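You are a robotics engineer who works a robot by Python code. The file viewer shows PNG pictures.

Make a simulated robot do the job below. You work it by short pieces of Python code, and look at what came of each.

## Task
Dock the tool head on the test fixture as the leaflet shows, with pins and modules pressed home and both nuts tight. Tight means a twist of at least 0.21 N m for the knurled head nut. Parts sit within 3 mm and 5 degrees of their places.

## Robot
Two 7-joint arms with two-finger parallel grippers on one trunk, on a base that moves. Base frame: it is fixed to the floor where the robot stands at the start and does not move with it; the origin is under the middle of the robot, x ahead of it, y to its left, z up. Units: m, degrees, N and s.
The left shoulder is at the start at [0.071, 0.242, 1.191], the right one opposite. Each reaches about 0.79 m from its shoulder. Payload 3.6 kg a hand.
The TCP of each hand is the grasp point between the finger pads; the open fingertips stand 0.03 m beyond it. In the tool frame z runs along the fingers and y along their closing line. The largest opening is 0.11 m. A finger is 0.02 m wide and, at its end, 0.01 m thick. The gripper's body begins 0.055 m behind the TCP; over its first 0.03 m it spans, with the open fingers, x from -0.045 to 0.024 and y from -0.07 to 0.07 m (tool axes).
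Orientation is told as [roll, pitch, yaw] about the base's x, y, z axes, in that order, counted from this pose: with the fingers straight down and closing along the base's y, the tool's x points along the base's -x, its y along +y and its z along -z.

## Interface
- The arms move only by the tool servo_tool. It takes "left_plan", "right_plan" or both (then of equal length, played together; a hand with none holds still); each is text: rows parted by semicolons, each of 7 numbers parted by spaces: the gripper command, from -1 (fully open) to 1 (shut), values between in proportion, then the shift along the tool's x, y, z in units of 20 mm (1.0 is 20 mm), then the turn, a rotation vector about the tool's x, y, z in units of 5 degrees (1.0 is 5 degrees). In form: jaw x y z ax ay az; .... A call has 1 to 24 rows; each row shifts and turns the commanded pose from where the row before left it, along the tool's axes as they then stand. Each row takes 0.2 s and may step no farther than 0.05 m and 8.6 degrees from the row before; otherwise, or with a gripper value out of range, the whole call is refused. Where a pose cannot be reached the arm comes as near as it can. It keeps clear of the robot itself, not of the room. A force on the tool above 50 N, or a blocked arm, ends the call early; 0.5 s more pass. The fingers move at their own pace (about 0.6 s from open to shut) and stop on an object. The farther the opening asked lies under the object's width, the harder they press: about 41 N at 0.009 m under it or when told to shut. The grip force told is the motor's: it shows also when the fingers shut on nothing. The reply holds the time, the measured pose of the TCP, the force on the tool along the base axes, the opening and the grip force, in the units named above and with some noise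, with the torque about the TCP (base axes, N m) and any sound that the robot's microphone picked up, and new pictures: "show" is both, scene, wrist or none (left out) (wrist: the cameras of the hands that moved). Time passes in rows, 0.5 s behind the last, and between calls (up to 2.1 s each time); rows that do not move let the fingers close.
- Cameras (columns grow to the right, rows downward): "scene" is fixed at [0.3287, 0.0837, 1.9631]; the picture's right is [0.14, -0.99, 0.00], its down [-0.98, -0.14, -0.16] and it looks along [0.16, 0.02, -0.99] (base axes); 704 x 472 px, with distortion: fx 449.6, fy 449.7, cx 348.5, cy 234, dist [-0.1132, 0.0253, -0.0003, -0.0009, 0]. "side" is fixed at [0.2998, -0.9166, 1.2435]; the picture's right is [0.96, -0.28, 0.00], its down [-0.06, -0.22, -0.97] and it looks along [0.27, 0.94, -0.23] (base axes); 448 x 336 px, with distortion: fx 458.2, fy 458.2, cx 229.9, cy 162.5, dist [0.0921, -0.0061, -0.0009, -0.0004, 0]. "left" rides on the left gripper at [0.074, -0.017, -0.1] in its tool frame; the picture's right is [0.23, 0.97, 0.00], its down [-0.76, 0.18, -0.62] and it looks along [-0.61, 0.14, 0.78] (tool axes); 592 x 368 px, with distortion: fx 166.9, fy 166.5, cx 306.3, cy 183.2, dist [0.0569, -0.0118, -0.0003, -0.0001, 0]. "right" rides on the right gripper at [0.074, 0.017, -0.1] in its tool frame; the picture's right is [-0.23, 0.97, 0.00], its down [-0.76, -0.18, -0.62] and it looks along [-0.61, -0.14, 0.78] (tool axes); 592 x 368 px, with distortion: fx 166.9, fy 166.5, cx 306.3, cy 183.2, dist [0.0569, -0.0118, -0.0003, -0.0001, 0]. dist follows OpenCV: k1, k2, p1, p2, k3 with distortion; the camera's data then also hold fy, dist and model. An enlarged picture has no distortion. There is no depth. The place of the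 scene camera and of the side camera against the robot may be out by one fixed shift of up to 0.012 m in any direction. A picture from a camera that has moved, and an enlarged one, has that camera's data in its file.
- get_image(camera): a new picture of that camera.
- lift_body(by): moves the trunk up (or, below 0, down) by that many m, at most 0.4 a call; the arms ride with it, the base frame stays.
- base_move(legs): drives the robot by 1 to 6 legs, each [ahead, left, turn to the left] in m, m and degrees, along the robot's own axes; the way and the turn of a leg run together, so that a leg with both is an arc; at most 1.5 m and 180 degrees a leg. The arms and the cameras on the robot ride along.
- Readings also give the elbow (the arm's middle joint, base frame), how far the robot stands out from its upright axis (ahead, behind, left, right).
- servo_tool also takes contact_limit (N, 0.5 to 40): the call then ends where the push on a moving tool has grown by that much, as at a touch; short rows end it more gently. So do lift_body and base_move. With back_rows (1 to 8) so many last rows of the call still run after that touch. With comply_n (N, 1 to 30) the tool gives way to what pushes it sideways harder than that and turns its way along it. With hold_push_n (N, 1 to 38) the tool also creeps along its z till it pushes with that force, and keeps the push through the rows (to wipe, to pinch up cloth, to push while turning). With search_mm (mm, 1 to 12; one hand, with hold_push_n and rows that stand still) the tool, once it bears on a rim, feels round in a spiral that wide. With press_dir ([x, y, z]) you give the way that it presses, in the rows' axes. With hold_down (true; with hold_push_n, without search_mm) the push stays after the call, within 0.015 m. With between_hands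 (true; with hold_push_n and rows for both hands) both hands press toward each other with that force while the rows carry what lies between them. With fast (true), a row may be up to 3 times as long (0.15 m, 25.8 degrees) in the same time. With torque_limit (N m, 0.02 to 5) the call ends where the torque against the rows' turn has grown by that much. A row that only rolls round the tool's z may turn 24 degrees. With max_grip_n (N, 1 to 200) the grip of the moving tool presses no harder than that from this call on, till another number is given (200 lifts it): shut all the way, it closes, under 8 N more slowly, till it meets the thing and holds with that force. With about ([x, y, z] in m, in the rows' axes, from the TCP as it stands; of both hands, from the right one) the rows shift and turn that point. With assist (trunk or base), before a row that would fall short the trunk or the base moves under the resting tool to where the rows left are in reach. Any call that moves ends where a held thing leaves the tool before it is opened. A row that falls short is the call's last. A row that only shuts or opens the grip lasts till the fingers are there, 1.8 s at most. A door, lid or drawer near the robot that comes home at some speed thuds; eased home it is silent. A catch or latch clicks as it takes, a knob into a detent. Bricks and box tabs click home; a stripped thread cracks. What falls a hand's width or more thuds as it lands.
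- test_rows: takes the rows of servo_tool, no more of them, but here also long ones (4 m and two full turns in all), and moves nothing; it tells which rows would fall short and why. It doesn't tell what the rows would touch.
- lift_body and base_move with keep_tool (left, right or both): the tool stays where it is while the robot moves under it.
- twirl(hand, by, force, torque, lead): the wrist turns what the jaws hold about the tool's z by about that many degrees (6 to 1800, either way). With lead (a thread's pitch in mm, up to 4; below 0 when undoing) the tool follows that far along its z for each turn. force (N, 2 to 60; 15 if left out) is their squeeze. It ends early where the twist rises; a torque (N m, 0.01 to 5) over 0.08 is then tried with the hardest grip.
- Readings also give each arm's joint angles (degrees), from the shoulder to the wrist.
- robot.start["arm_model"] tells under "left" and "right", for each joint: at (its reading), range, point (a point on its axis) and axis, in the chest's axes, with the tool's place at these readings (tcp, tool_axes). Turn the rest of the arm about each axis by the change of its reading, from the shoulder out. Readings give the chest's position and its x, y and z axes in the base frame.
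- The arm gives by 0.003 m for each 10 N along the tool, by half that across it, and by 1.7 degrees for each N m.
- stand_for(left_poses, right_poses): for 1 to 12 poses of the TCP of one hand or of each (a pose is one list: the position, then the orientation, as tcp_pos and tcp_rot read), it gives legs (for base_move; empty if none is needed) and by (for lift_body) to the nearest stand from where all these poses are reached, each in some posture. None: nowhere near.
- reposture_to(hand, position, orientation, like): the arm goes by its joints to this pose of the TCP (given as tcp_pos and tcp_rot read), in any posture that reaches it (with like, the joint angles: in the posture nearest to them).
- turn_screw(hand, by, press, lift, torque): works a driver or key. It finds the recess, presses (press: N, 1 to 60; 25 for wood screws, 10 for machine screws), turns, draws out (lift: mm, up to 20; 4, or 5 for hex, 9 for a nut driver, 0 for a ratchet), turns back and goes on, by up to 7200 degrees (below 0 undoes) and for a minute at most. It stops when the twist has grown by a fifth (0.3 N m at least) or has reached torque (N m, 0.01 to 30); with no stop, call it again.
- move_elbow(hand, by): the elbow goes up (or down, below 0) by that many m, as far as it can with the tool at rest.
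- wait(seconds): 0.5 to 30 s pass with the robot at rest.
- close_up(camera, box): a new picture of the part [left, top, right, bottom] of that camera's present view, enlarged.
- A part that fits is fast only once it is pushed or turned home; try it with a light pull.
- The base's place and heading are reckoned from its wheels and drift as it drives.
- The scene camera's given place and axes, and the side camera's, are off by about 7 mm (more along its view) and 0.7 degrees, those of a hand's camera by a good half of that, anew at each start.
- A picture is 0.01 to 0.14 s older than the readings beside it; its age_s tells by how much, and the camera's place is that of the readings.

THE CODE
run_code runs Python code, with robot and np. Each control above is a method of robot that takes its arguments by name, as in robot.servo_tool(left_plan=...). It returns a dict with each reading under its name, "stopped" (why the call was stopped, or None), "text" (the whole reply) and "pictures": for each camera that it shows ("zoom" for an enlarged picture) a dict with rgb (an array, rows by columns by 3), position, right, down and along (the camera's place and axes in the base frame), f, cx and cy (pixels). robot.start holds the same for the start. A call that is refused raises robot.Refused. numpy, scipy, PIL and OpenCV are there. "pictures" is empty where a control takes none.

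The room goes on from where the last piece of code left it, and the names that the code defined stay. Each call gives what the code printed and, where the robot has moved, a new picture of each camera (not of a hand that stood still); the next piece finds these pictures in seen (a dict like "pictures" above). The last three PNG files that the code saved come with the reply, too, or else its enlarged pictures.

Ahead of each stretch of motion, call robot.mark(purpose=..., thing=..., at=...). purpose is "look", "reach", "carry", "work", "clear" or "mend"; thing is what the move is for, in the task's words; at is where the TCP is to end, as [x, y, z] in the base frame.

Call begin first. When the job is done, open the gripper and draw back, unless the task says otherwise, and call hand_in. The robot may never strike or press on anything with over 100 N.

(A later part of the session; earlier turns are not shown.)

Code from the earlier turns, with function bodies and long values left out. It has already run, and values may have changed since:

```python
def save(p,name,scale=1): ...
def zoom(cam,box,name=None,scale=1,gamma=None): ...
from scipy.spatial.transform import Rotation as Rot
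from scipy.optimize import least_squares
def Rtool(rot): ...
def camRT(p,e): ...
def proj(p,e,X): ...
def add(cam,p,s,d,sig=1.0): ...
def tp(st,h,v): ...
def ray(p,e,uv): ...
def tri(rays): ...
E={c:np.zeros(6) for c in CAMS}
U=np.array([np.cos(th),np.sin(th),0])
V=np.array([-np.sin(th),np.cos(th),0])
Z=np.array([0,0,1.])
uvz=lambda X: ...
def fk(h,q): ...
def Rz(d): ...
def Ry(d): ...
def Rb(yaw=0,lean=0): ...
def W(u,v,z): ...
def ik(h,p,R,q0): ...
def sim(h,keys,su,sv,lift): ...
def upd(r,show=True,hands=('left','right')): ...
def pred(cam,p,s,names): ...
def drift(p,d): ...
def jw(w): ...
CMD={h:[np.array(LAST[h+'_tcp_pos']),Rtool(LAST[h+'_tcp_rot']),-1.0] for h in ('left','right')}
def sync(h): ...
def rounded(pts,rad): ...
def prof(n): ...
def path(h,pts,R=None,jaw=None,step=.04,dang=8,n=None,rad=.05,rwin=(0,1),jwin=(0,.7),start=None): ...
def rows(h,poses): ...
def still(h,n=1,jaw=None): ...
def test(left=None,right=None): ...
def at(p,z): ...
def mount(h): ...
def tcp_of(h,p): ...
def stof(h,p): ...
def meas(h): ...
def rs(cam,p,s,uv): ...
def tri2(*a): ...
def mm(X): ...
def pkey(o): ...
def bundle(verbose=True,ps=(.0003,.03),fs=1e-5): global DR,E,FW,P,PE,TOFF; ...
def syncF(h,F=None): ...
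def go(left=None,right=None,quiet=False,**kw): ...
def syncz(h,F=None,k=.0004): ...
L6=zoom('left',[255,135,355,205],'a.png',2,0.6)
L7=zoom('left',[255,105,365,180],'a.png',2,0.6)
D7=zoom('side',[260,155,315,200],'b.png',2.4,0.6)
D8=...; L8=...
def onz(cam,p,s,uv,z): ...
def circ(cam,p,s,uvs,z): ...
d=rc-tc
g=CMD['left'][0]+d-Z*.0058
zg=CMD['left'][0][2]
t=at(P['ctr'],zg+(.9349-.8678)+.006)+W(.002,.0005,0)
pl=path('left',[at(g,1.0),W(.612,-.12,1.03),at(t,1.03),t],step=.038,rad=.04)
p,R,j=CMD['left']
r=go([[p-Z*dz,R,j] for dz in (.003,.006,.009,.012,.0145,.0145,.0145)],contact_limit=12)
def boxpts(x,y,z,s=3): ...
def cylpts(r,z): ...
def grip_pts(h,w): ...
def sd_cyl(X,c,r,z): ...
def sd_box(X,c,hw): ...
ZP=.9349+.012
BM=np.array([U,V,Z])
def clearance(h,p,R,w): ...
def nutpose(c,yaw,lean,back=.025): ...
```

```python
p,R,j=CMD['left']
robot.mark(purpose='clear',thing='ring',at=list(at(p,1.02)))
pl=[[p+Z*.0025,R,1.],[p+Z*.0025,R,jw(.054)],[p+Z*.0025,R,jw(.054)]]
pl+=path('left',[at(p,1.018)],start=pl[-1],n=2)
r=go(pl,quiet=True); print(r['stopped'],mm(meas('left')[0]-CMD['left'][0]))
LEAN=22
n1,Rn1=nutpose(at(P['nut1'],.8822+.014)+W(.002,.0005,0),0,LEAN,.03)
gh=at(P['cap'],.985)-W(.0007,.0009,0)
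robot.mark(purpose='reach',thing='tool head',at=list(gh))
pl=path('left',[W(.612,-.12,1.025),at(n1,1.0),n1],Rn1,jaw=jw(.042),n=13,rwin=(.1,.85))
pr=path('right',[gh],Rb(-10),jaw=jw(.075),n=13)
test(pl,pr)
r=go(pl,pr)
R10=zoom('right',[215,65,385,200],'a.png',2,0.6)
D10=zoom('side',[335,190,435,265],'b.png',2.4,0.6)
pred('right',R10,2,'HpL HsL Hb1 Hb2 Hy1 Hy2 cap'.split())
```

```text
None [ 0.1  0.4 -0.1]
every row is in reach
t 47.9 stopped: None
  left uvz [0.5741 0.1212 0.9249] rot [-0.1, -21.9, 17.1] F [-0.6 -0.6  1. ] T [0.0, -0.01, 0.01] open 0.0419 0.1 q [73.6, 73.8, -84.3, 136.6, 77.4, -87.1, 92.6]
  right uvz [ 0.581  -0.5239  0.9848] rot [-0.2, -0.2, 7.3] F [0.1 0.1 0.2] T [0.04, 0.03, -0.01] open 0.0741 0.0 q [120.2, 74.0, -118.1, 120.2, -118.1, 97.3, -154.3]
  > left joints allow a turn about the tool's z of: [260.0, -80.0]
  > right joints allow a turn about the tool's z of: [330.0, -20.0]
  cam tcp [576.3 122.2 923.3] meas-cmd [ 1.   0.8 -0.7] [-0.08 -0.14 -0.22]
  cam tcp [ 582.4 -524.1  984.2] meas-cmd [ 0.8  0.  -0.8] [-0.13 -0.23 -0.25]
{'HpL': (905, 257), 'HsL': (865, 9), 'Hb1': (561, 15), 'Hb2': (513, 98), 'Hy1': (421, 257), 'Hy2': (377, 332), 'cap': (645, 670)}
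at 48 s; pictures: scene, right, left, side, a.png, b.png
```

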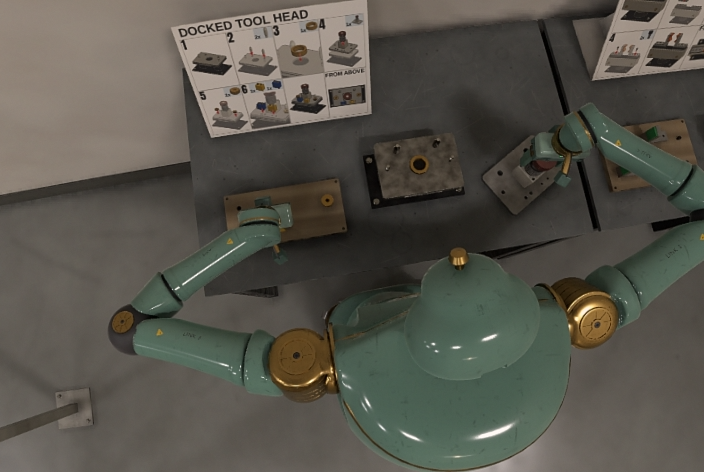

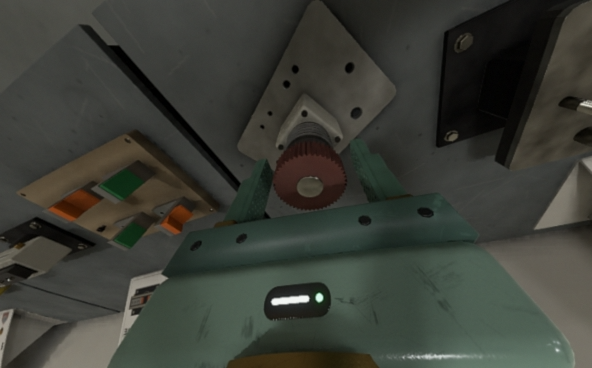

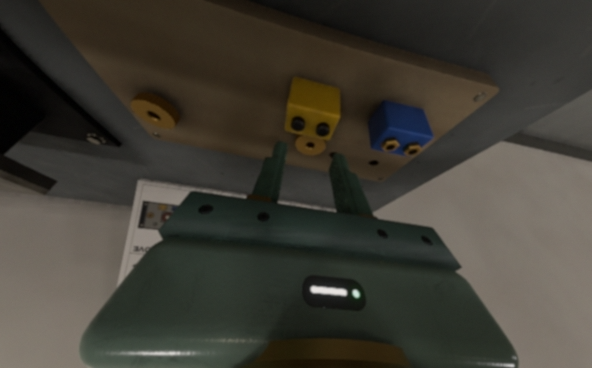

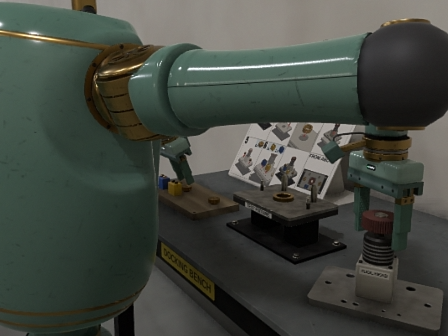

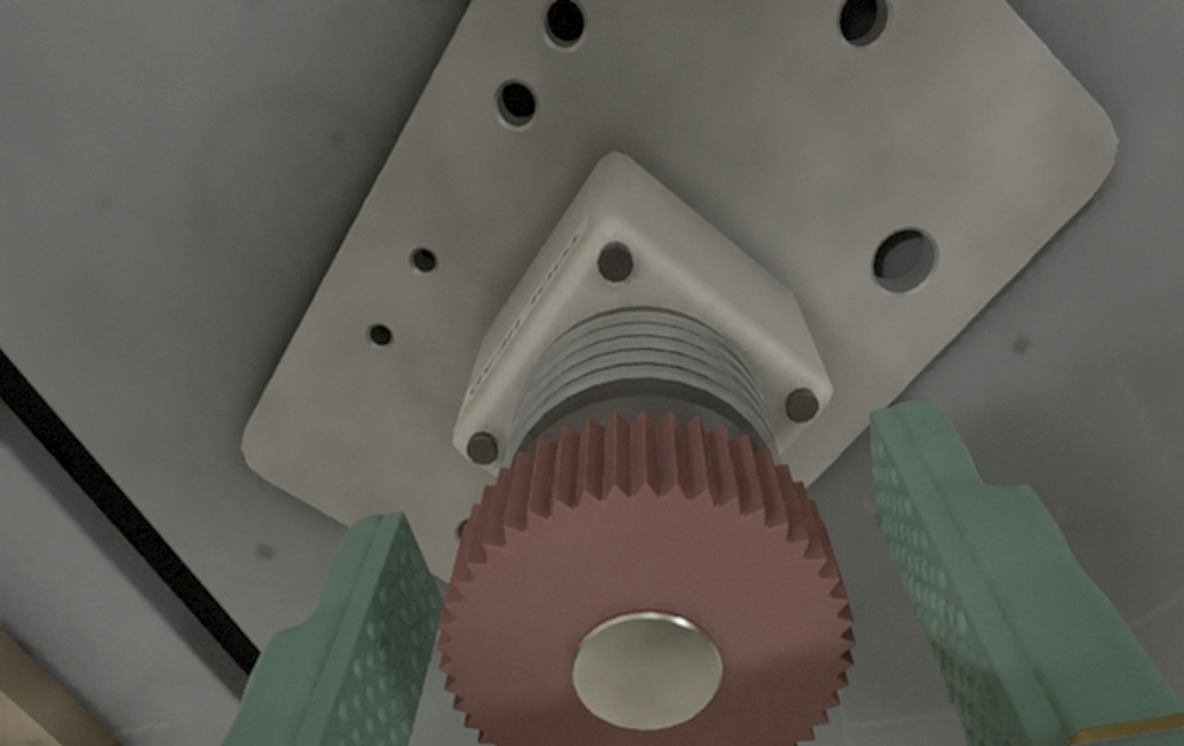

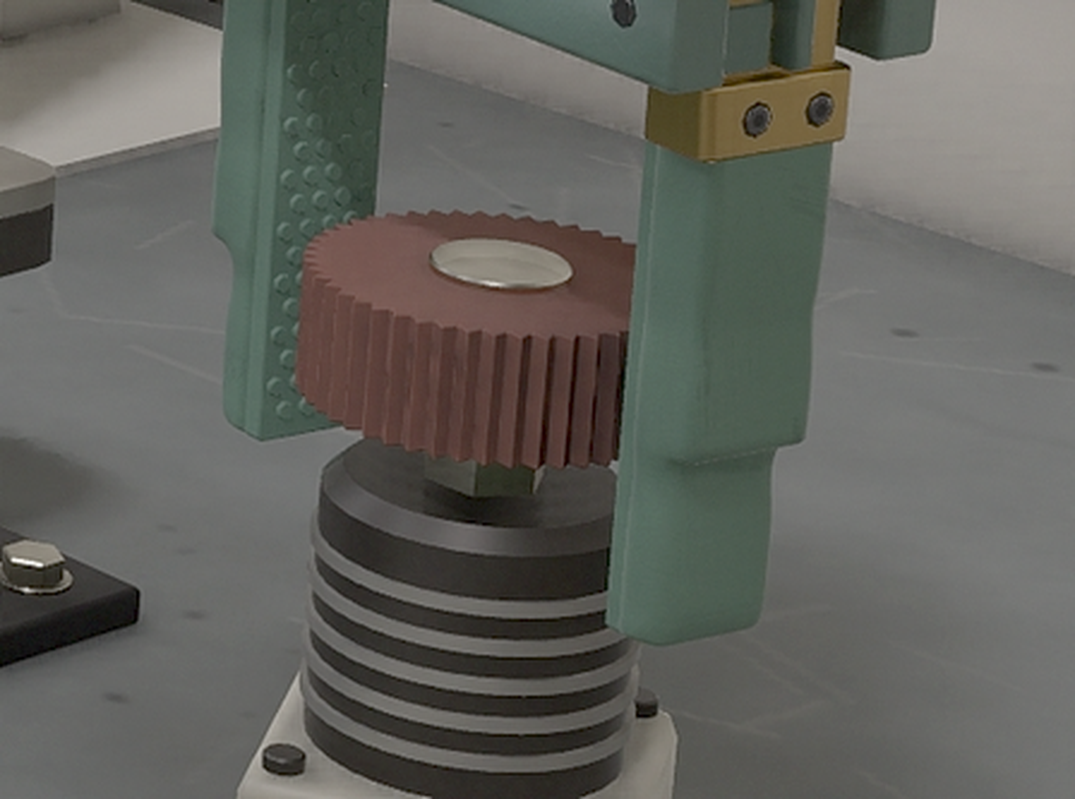

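```python
add('right',R10,2,dict(HpL=(904,261),HsL=(864,17),Hb1=(565,23),Hb2=(516,104),Hy1=(423,261),Hy2=(379,335),cap=(647,670),cNL=(615,263),cFL=(802,406)))
add('left',L6,2,dict(pinB=(648,474)),1.5)
add('left',L7,2,dict(hL=(586,394),stL=(1054,142)),1.3)
add('side',D7,2.4,dict(hL=(479.5,629),stL=(87,431),stR=(905,735)))
add('left',L8,2,dict(nut1=(1087,514)))
add('side',D8,2.4,dict(nut1=(302,370),nut2=(787,590)))
bundle()
a,b=P['HpL'],P['HpR']; hv=(a-b)*[1,1,0]; hv/=np.linalg.norm(hv); hu=np.cross(hv,Z); RH=np.c_[hu,hv,Z]
a2,b2=P['hL'],P['hR']; fv=(a2-b2+P['stL']-P['stR'])*[1,1,0]; fv/=np.linalg.norm(fv); RF=np.c_[np.cross(fv,Z),fv,Z]
FM={n:(P[n]-P['ctr'])@RF for n in ('hL','hR','stL','stR')}
HO=(a+b)/2-RH@((FM['hL']+FM['hR'])/2)
HM={n:(P[n]-HO)@RH for n in 'HpL HpR HsL Hb1 Hb2 Hy1 Hy2 cap cNL cFL'.split()}
print({k:(v*1000).round(1) for k,v in {**FM,**HM}.items()})
dyaw=np.degrees(Rot.from_matrix(RF@RH.T).as_rotvec()[2]); print(dyaw)
r=go(right=still('right',3,1.))
assert .045<r['right_opening']<.056
p0,R0_,_=CMD['right']
th_=at(P['ctr'],p0[2]+(.973+.006-.8495))+Rz(dyaw)@((p0-HO)*[1,1,0])
robot.mark(purpose='carry',thing='tool head',at=list(th_-Z*.044))
pr=path('right',[at(p0,1.14),at(th_,1.14),th_],Rz(dyaw)@R0_,step=.026,rad=.045,rwin=(.2,.85))
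pr+=[pr[-1]]*2
print(len(pr)); test(right=pr)
r=go(right=pr)
R11=zoom('right',[225,35,405,165],'a.png',2,0.6)
D11=zoom('side',[228,135,348,220],'b.png',2.4,0.6)
```

```text
scene [-4.4 10.9 13. ] [0.01 0.66 0.16]
side [-2.3  3.1  3.3] [-0.26  0.12  0.03]
left [-2.7  0.1 -7.3] [-0.51 -0.25  0.25]
right [-2.3  0.7 -5.5] [-0.05  0.12 -0.03]
drift [ 0.0004 -0.0002 -0.0059] fw [0.0095 0.0302 0.0009] toff {'left': array([ 0.001 , -0.0009, -0.0002]), 'right': array([-0.0003,  0.0007,  0.0004])} f [-0.  0.  0.  0.] cost 79.86020705606691
right [ 0.337 -0.014  1.319] [0.3 0.  0.3] [-0.01  0.03  0.01]
left [0.294 0.318 1.242] [-0.2  0.1  0.1] [ 0.01 -0.01  0.02]
left [0.401 0.283 1.241] [-0.4  0.2  0.1] [-0.01 -0.01 -0.01]
right [ 0.544 -0.02   1.318] [-0.7 -0.   0.1] [-0.01 -0.05 -0.04]
left [0.455 0.337 1.05 ] [0.3 0.2 0.2] [-0.01  0.01  0.  ]
right [ 0.637 -0.318  1.19 ] [ 0.5  0.2 -0. ] [-0.    0.02  0.03]
left [ 0.66  -0.115  1.094] [-0.4  0.1 -0.2] [-0.   -0.01 -0.  ]
right [ 0.636 -0.318  1.084] [-0.1 -0.2 -0.4] [ 0.02 -0.   -0.  ]
left [0.472 0.291 1.003] [ 0.1 -0.2 -0. ] [ 0.  0. -0.]
left [ 0.632 -0.023  1.092] [ 0.4  0.1 -0.1] [-0.    0.01  0.  ]
left [0.484 0.199 1.022] [ 0.3 -0.5 -0.2] [ 0.02  0.01 -0.  ]
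Hb1 [ 521.4 -514.   861.5]; Hb2 [ 530.3 -529.7  861.5]; HpL [ 594.7 -461.2  861.5]; HpR [ 642.7 -544.1  861.5]; HsL [ 544.4 -458.   861.5]; Hy1 [ 550.4 -564.2  861.5]; Hy2 [ 561.3 -583.2  861.5]; b1 [545.7 192.5 904.8]; b2 [545.6 174.4 904.7]; bFL [ 680.  -135.8  863.1]; bNL [ 572.5 -135.1  863.2]; bNR [ 571.6 -347.2  863.2]; cFL [ 590.5 -493.8  921.4]; cNL [ 552.5 -515.7  921.5]; cap [ 582.3 -523.5  994.6]; ctr [ 625.9 -241.2  935.2]; hL [ 668.3 -193.6  935.1]; hR [ 668.1 -289.3  935.2]; nut1 [585.1 120.7 882.4]; nut2 [589.8 -15.1 882.3]; pinA [609.5 203.1 905.7]; pinB [609.3 153.3 905.7]; ring [593.3  59.1 881.7]; sFL [637.3 229.9 867.9]; sFR [636.6 -43.4 867.9]; sNL [517.9 230.4 868. ]; sNR [516.8 -43.1 868. ]; stL [ 626.5 -165.4  961. ]; stR [ 626.1 -317.   960.9]; tipA [ 667.2 -290.9  944. ]; y1 [545.5 122.7 904.2]; y2 [545.3 104.6 904.3]
rms 0.4888287949523736
[('right', 'bNL', [1.7, 0.7]), ('side', 'rpM', [1.5, -0.2]), ('left', 'stR', [-1.7, -0.6]), ('left', 'nut1', [0.7, -1.4])]
{'hL': array([42.3, 47.7, -0.1]), 'hR': array([ 42.4, -48. ,   0. ]), 'stL': array([ 0.5, 75.8, 25.8]), 'stR': array([  0.4, -75.7,  25.8]), 'HpL': array([42.3, 47.8, -0. ]), 'HpR': array([ 42.3, -48. ,  -0. ]), 'HsL': array([ 0.4, 75.8, -0.1]), 'Hb1': array([-47.6,  38.8,  -0. ]), 'Hb2': array([-47.7,  20.8,  -0. ]), 'Hy1': array([-47.6, -19.2,  -0. ]), 'Hy2': array([-47.7, -41.1,  -0. ]), 'cap': array([  0.4,   0.1, 133. ]), 'cNL': array([-21.5,  21.7,  59.9]), 'cFL': array([22.4, 21.7, 59.9])}
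-30.20278321434526
t 48.8 stopped: None
  right uvz [ 0.5813 -0.5239  0.9853] rot [-0.2, -0.1, 7.1] F [ 0.8 -0.   1.6] T [-0.06, 0.04, -0.02] open 0.0559 40.9 q [120.2, 73.9, -118.1, 120.2, -118.1, 97.4, -154.4]
  > left_mean force: [0.39, -0.34, -0.1]
  > right_mean force: [0.47, -0.25, 0.65]
  > right joints allow a turn about the tool's z of: [330.0, -20.0]
  cam tcp [ 582.6 -524.   984.7] meas-cmd [ 1.   0.1 -0.3] [-0.1  -0.18 -0.27]
22
every row is in reach
t 53.9 stopped: None
  right uvz [ 0.6263 -0.2407  1.1144] rot [0.1, 0.1, -22.7] F [ -0.2  -0.9 -14.2] T [0.0, 0.01, 0.03] open 0.0559 41.2 q [120.2, 24.5, -96.1, 100.6, -104.7, 108.6, -99.5]
  > left_mean force: [0.04, -0.27, 0.11]
  > right_mean force: [-0.24, 0.06, -14.72]
  > right joints allow a turn about the tool's z of: [300.0, -70.0]
  cam tcp [ 627.3 -241.3 1115. ] meas-cmd [ 1.9 -0.   0.5] [ 0.05  0.08 -0.  ]
at 54 s; pictures: scene, right, side, a.png, b.png
```

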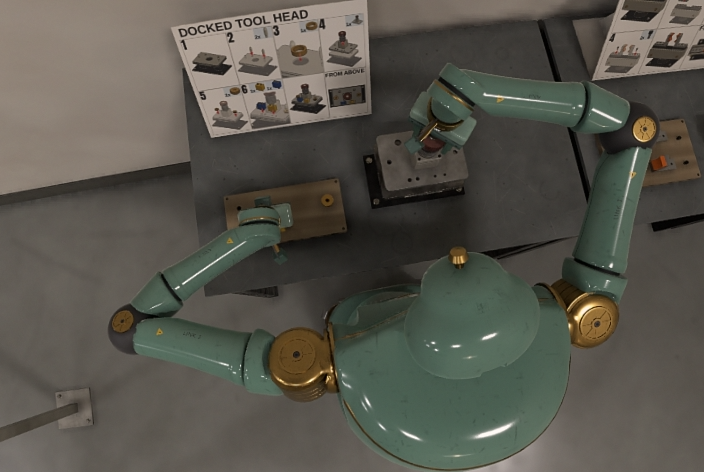

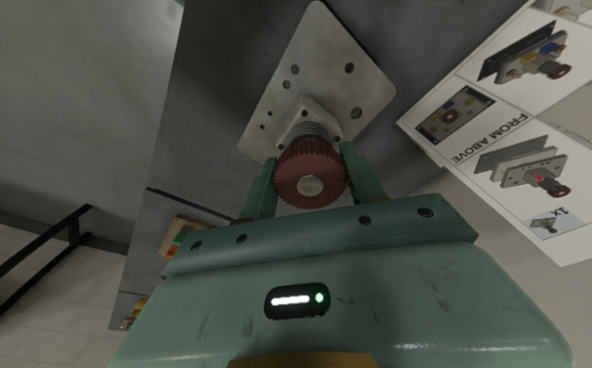

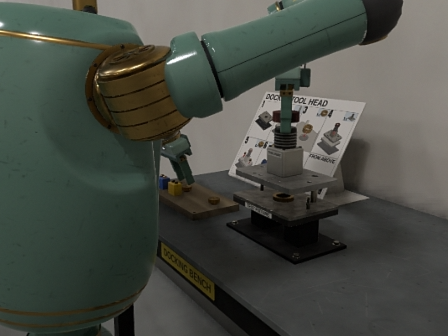

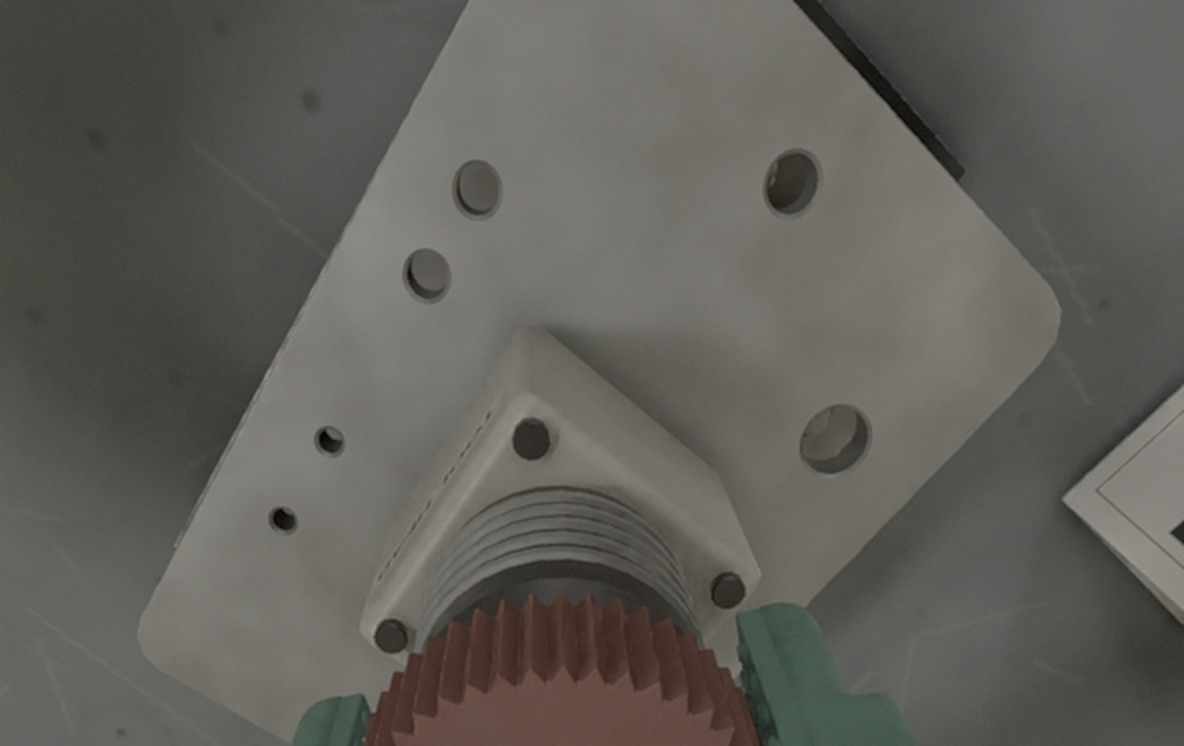

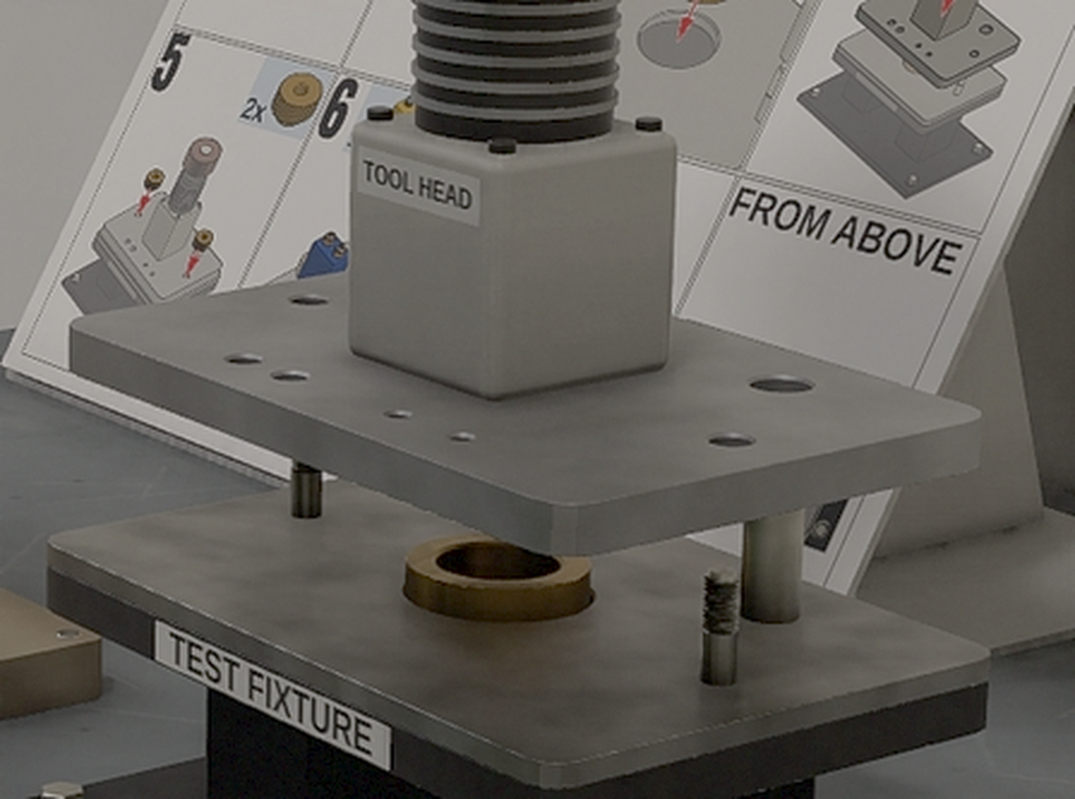

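```python
S11=zoom('scene',[365,125,480,205],'a.png',1.6,0.6)
```

```text
at 54 s; pictures: a.png
```

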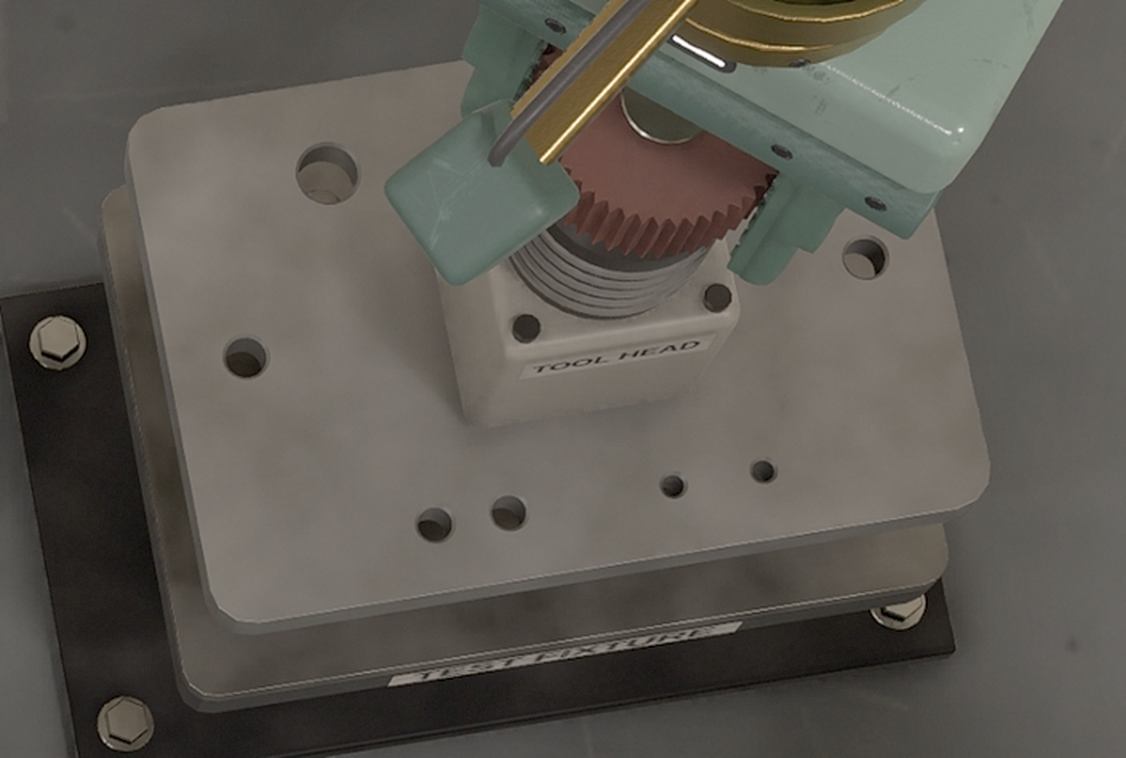

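```python
HM['HsR']=np.array([.0004,-.0757,0])
def fitpose(model,views,x0):
    def f(x):
        R=RF@Rot.from_rotvec(x[3:]).as_matrix(); t=P['ctr']+RF@x[:3]
        return np.concatenate([(proj(p,E[c],R@model[n]+t)+.5)*s-.5-uv for c,p,s,d in views for n,uv in d.items()])
    s=least_squares(f,x0,x_scale=.01); print('pos',(s.x[:3]*1000).round(1),'rot',np.degrees(s.x[3:]).round(2),'rms',np.sqrt((s.fun**2).mean()).round(2)); return s.x
vs=[('scene',S11,1.6,dict(HpL=(328,173),HsL=(245,357),HsR=(865,258),Hb1=(434,524),Hb2=(509,512),Hy1=(673,485),Hy2=(763,470),cNL=(527,326))),
('side',D11,2.4,dict(HsL=(308,299),Hb1=(244,358),Hb2=(290,375),Hy1=(398,414),Hy2=(461,436),HsR=(731,439),HpR=(782,383),cNL=(381,109))),
('right',R11,2,dict(HpL=(836,440),HsL=(793,183),Hb1=(477,189),Hb2=(427,275),Hy1=(330,442),Hy2=(283,520),cNL=(531,439),cFL=(728,592)))]
x=fitpose(HM,vs[:2],np.array([0,0,.056,0,0,0])); x3=fitpose(HM,vs,x)
```

```text
pos [ 1.2  0.9 55.9] rot [ 0.21 -0.13  0.39] rms 0.69
pos [ 1.4  0.7 55.8] rot [ 0.16 -0.08  0.29] rms 1.3
at 54 s; pictures: none, as the robot has not moved
```

```python
p,R,j=CMD['right']
dR=Rot.from_rotvec(-RF@x[3:]*.9).as_matrix(); o=P['ctr']+RF@x[:3]
p1=dR@(p-o)+at(P['ctr'],o[2]); R1=dR@R
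print(mm(p1-p))
pr=[[p1-Z*dz,R1,j] for dz in np.r_[.002,np.arange(.006,.0461,.004),.048]]
r=go(right=pr,contact_limit=10)
D12=zoom('side',[228,150,348,235],'b.png',2.4,0.6)
```

```text
[-0.9 -0.5  0. ]
t 57.4 stopped: stopped in row 13 (right hand): the force on the tool changed by as much as was asked; the commanded pose now lies on the row's line, as far along as the tool got
  right uvz [ 0.6256 -0.242   1.0724] rot [0.1, -0.2, -23.1] F [  1.8  -0.3 -13.9] T [0.19, -0.2, 0.07] open 0.0559 40.9 q [115.5, 25.1, -97.8, 103.6, -107.7, 104.1, -94.9]
  > right joints allow a turn about the tool's z of: [300.0, -80.0]
  > stopped in row 13 (right hand): the force on the tool changed by as much as was asked; the commanded pose now lies on the row's line, as far along as the tool got
  cam tcp [ 625.7 -242.3 1071. ] meas-cmd [ 1.3 -0.5  4.5] [ 0.19 -0.24  0.13]
at 57 s; pictures: scene, right, side, b.png
```

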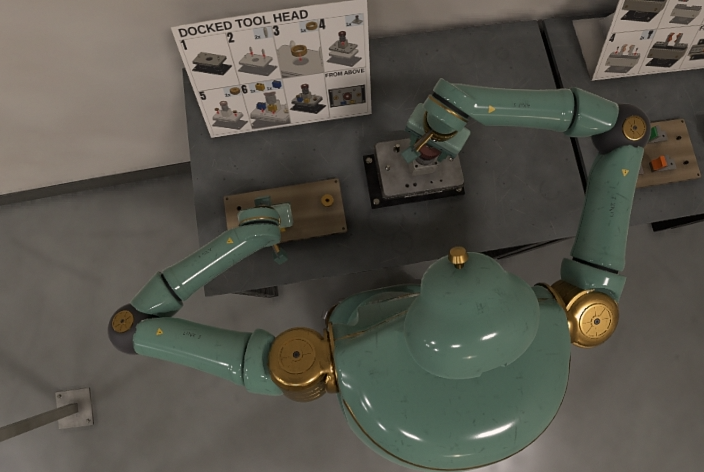

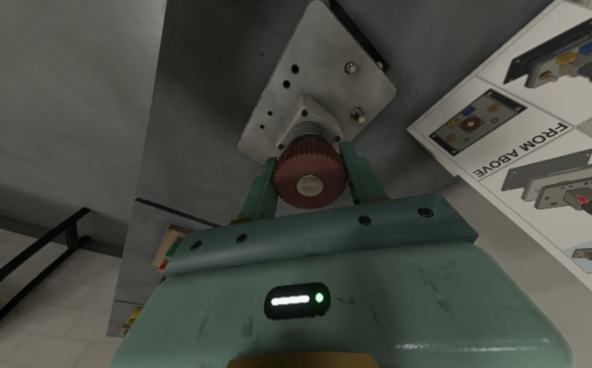

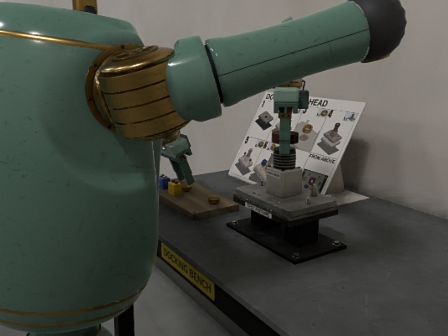

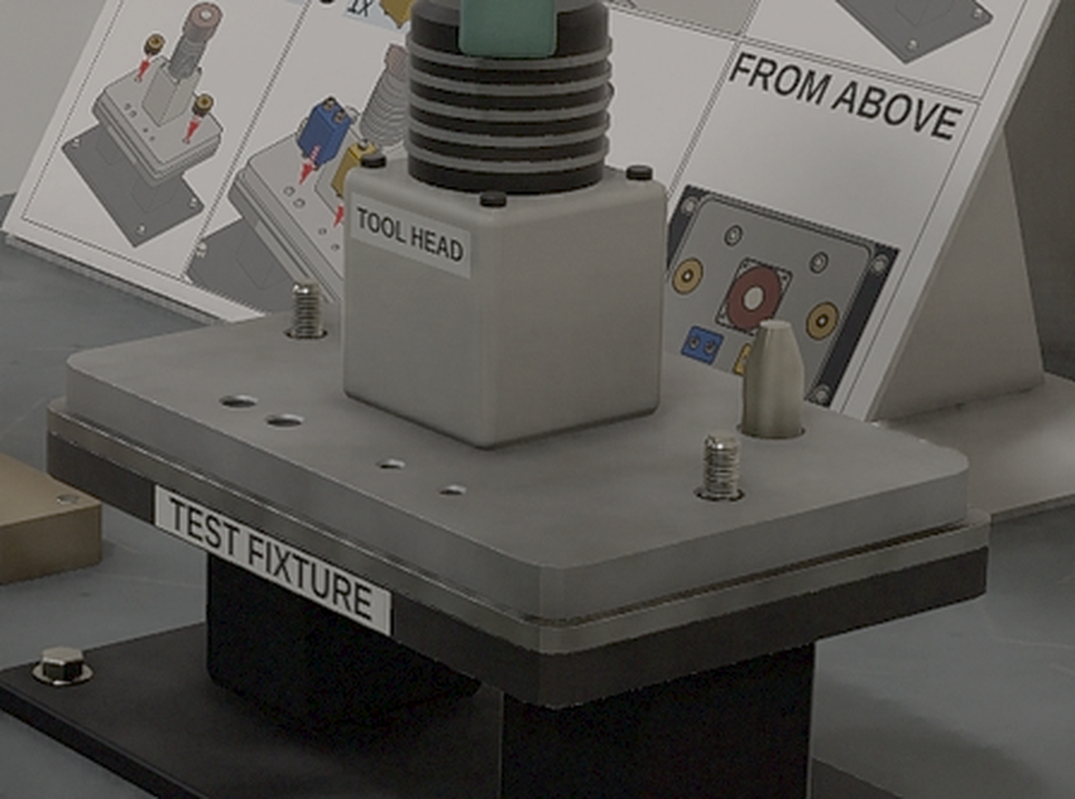

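```python
syncz('right',0); p,R,j=CMD['right']
r=go(right=[[p-Z*dz,R,j] for dz in (.0025,.005,.007,.007,.007)])
D12=zoom('side',[228,150,348,235],'b.png',2.4,0.6)
```

```text
t 58.4 stopped: None
  right uvz [ 0.6248 -0.242   1.0718] rot [0.0, -0.1, -23.1] F [ 4.8 -4.   0.7] T [0.51, -0.13, 0.07] open 0.0559 40.9 q [115.5, 24.9, -97.9, 103.2, -107.6, 104.1, -95.1]
  > left_mean force: [0.41, -0.11, 0.15]
  > right_mean force: [6.33, -0.99, 1.42]
  > right joints allow a turn about the tool's z of: [290.0, -80.0]
  cam tcp [ 626.1 -241.1 1069.9] meas-cmd [1.6 0.7 5.2] [ 0.07 -0.18  0.11]
at 58 s; pictures: scene, side, b.png
```

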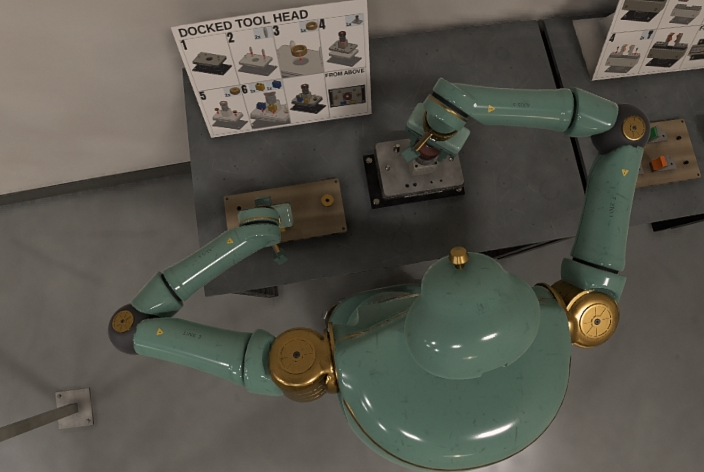

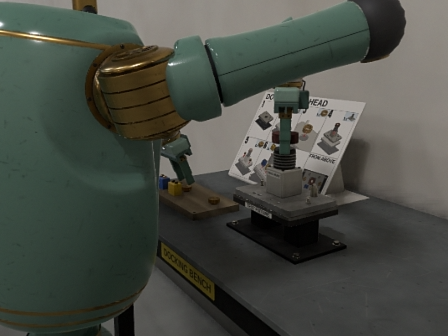

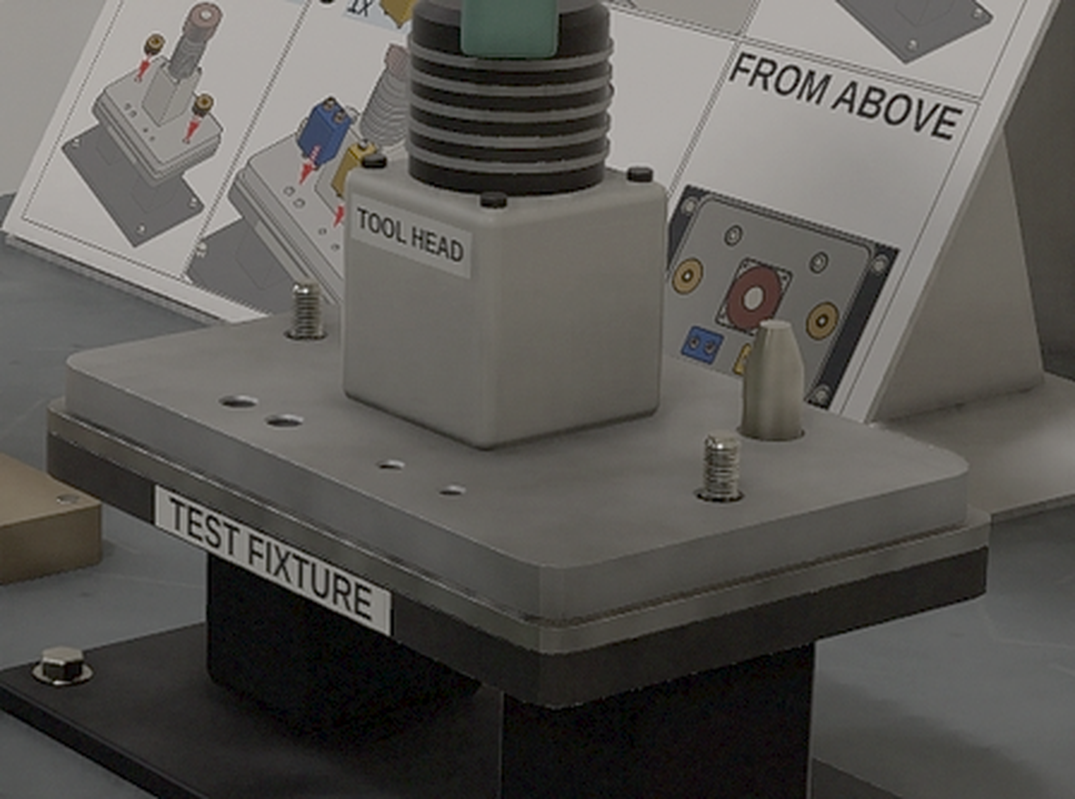

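```python
p,R,j=CMD['right']
park=W(.56,-.385,1.135)
robot.mark(purpose='clear',thing='tool head',at=list(park))
pr=[[p,R,jw(.074)]]*2
pr+=path('right',[at(p,1.125)],start=pr[-1],step=.025)
pr+=path('right',[at(p,1.14),park],Rb(-80,-8),jaw=jw(.044),start=pr[-1],step=.035,jwin=(.3,1),rwin=(.05,1))
test(right=pr)
r=go(right=pr)
L13=zoom('left',[260,115,360,185],'a.png',2,0.6)
D13=zoom('side',[162,160,217,201],'b.png',2.4,0.6)
D13b=zoom('side',[228,150,348,235],'c.png',2.4,0.6)
pred('left',L13,2,['nut1']); pred('side',D13,2.4,['nut1'])
```

```text
every row is in reach
t 64.1 stopped: None
  right uvz [ 0.5577 -0.3846  1.1342] rot [0.0, 8.0, -62.8] F [ 0.3  0.2 -0.1] T [0.03, 0.03, 0.02] open 0.0432 0.1 q [122.3, 58.0, -91.5, 122.6, -101.2, 112.6, -69.8]
  > right joints allow a turn about the tool's z of: [270.0, -100.0]
  cam tcp [ 557.9 -385.  1134.5] meas-cmd [-2.1 -0.  -0.5] [ 0.06  0.05 -0.15]
{'nut1': (601, 332)}
{'nut1': (483, 505)}
at 64 s; pictures: scene, right, side, a.png, b.png, c.png
```

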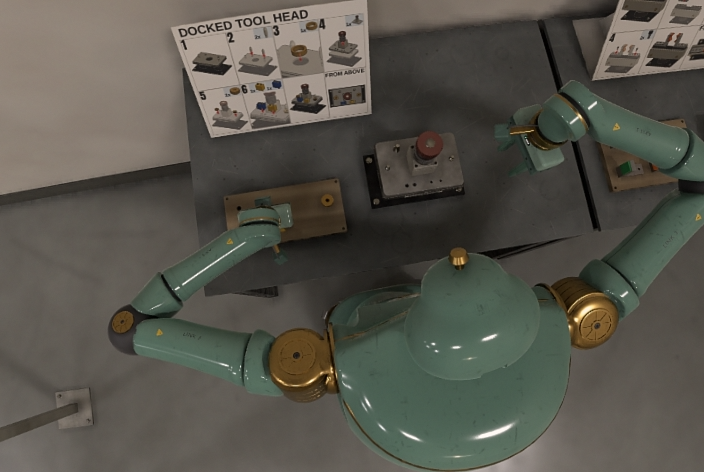

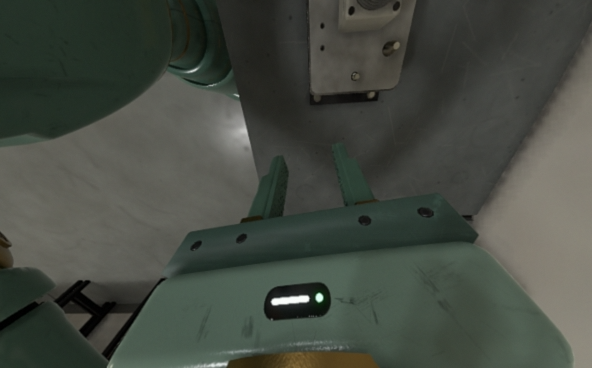

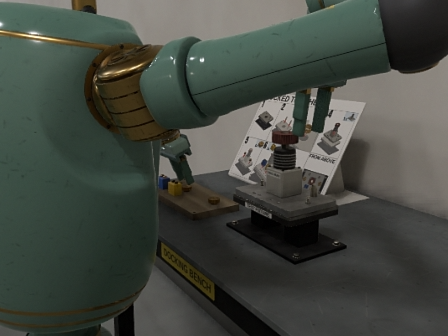

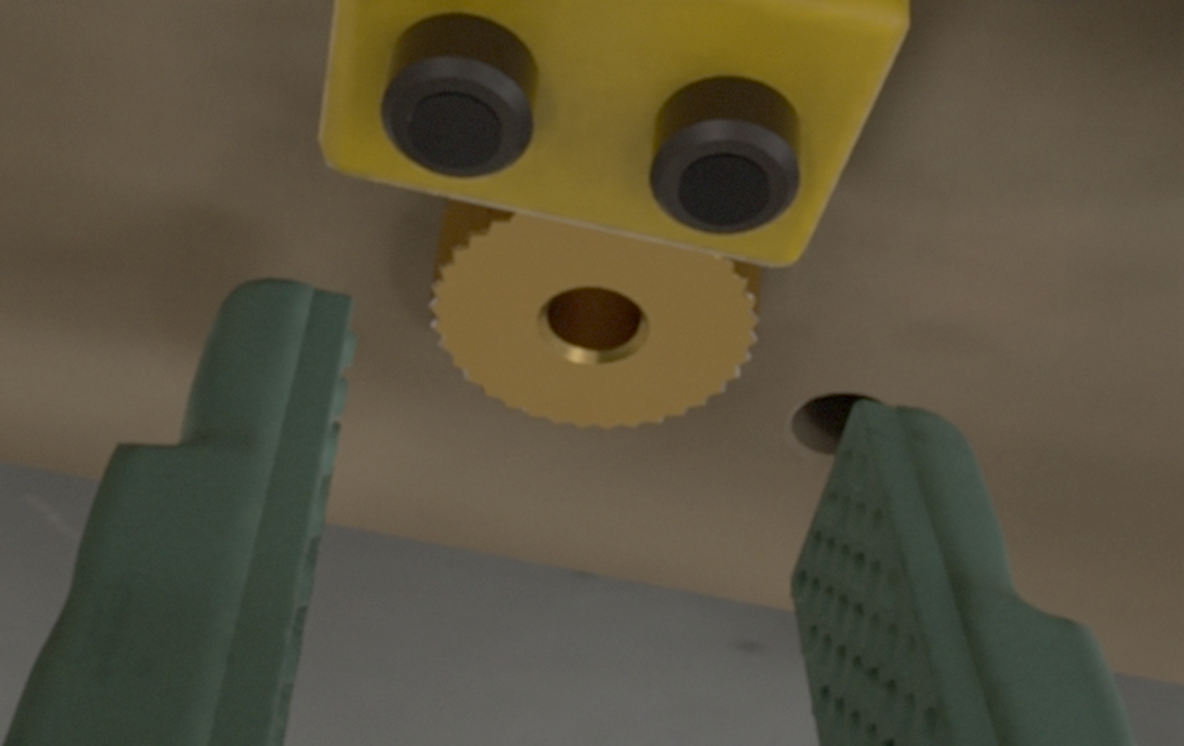

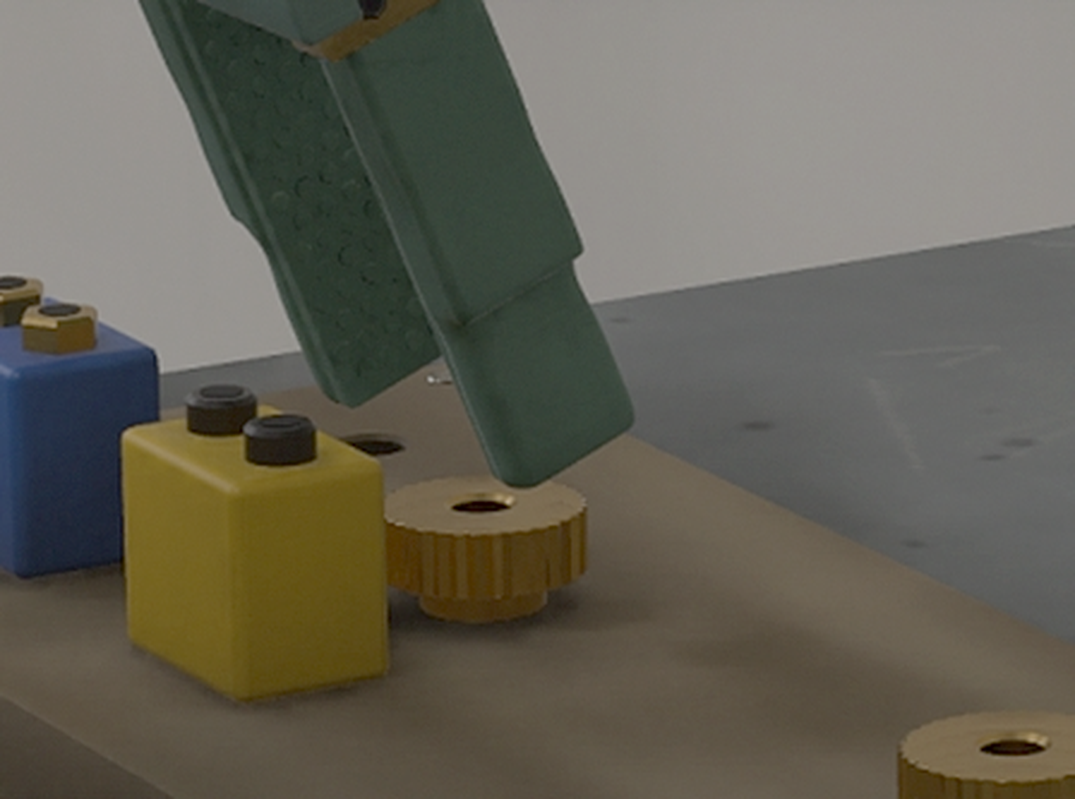

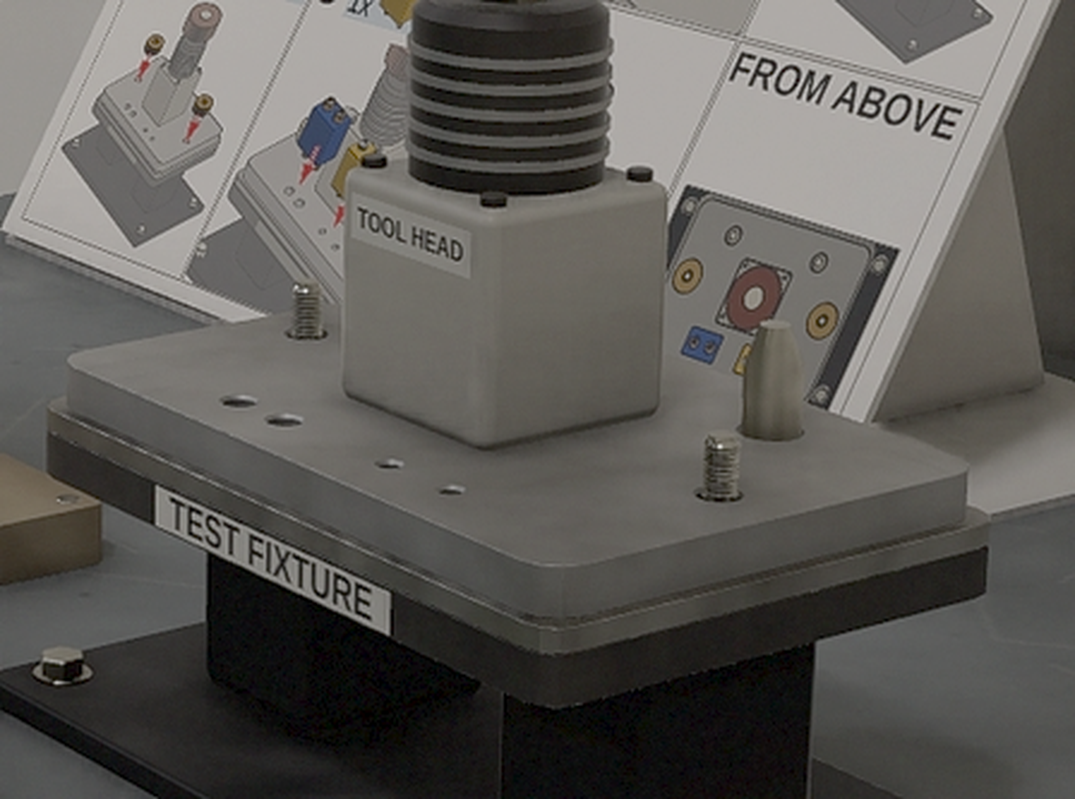

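```python
def clearance(h,p,R,w):
    X=(grip_pts(h,w)@R.T+(p-at(P['ctr'],ZP))*1000)@BM.T
    return min(sd_cyl(X,(0,0),28.5,(111,134)).min(),sd_cyl(X,(0,0),24,(57,105)).min(),sd_box(X,np.array([0,0,29]),np.array([28,28,29])).min(),*[sd_cyl(X,(42,s*48),r_,(0,z_)).min() for s in(1,-1) for r_,z_ in((7,16),(5.5,21),(4,26))])
nt=tri2(('left',L13,2,(594,322)),('side',D13,2.4,(483,503)))
pp=tri2(('left',L13,2,(856,403)),('side',D13,2.4,(349,407))); pm=tri2(('left',L13,2,(352,296)),('side',D13,2.4,(493,474)))
m,M=tcp_of('left',L13); tc=(pp+pm)/2-M[:,0]*.0095
print(mm(nt),mm(tc),(tc-m)@M*1000, mm(m-CMD['left'][0]))
p,R,j=CMD['left']
want=nt-Z*.0089-R[:,0]*.0025
d=want-tc; print(mm(d))
g=p+d
robot.mark(purpose='reach',thing='nut',at=list(g))
pl=path('left',[g],step=.009); pl+=[[g,R,1.]]*2
r=go(pl)
assert .025<r['left_opening']<.033
NT={'left':R.T@(at(P['nut1'],.8823)+W(.0005,0,0)-g)}   # nut's top centre in the commanded tool frame
print(NT)
def npose(h,c,yaw):
    R=Rb(yaw,LEAN if h=='left' else -LEAN); return c-R@NT[h],R
print([(y,round(clearance('left',*npose('left',at(P['stL'],ZP+.0145),y),38))) for y in (-16,-20,-24,-30,-45,-90,-150,-156,-160,-164)])
L14=zoom('left',[260,115,360,185],'a.png',2,0.6)
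D14=zoom('side',[162,160,217,201],'b.png',2.4,0.6)
```

```text
[584.3 119.8 882.7] [583.6 119.9 897.2] [ 1.8306 -1.265  28.5931] [-0.7 -0.1  0.4]
[  3.   -0.1 -22.5]
t 65.9 stopped: None
  left uvz [0.5782 0.1219 0.9011] rot [-0.2, -22.0, 17.2] F [0.9 0.3 0.9] T [0.02, -0.03, 0.02] open 0.028 41.4 q [70.7, 72.4, -85.3, 133.9, 72.9, -84.1, 91.7]
  > left_mean force: [-0.11, -0.11, 0.19]
  > right_mean force: [-0.23, 0.08, 0.05]
  > left joints allow a turn about the tool's z of: [260.0, -80.0]
  cam tcp [578.5 122.7 901.9] meas-cmd [0.2 1.4 0.4] [-0.13  0.07 -0.29]
{'left': array([ 0.0005, -0.0006,  0.0205])}
[(-16, 4), (-20, 8), (-24, 13), (-30, 15), (-45, 18), (-90, 12), (-150, 6), (-156, 7), (-160, 9), (-164, 5)]
at 66 s; pictures: scene, left, side, a.png, b.png
```

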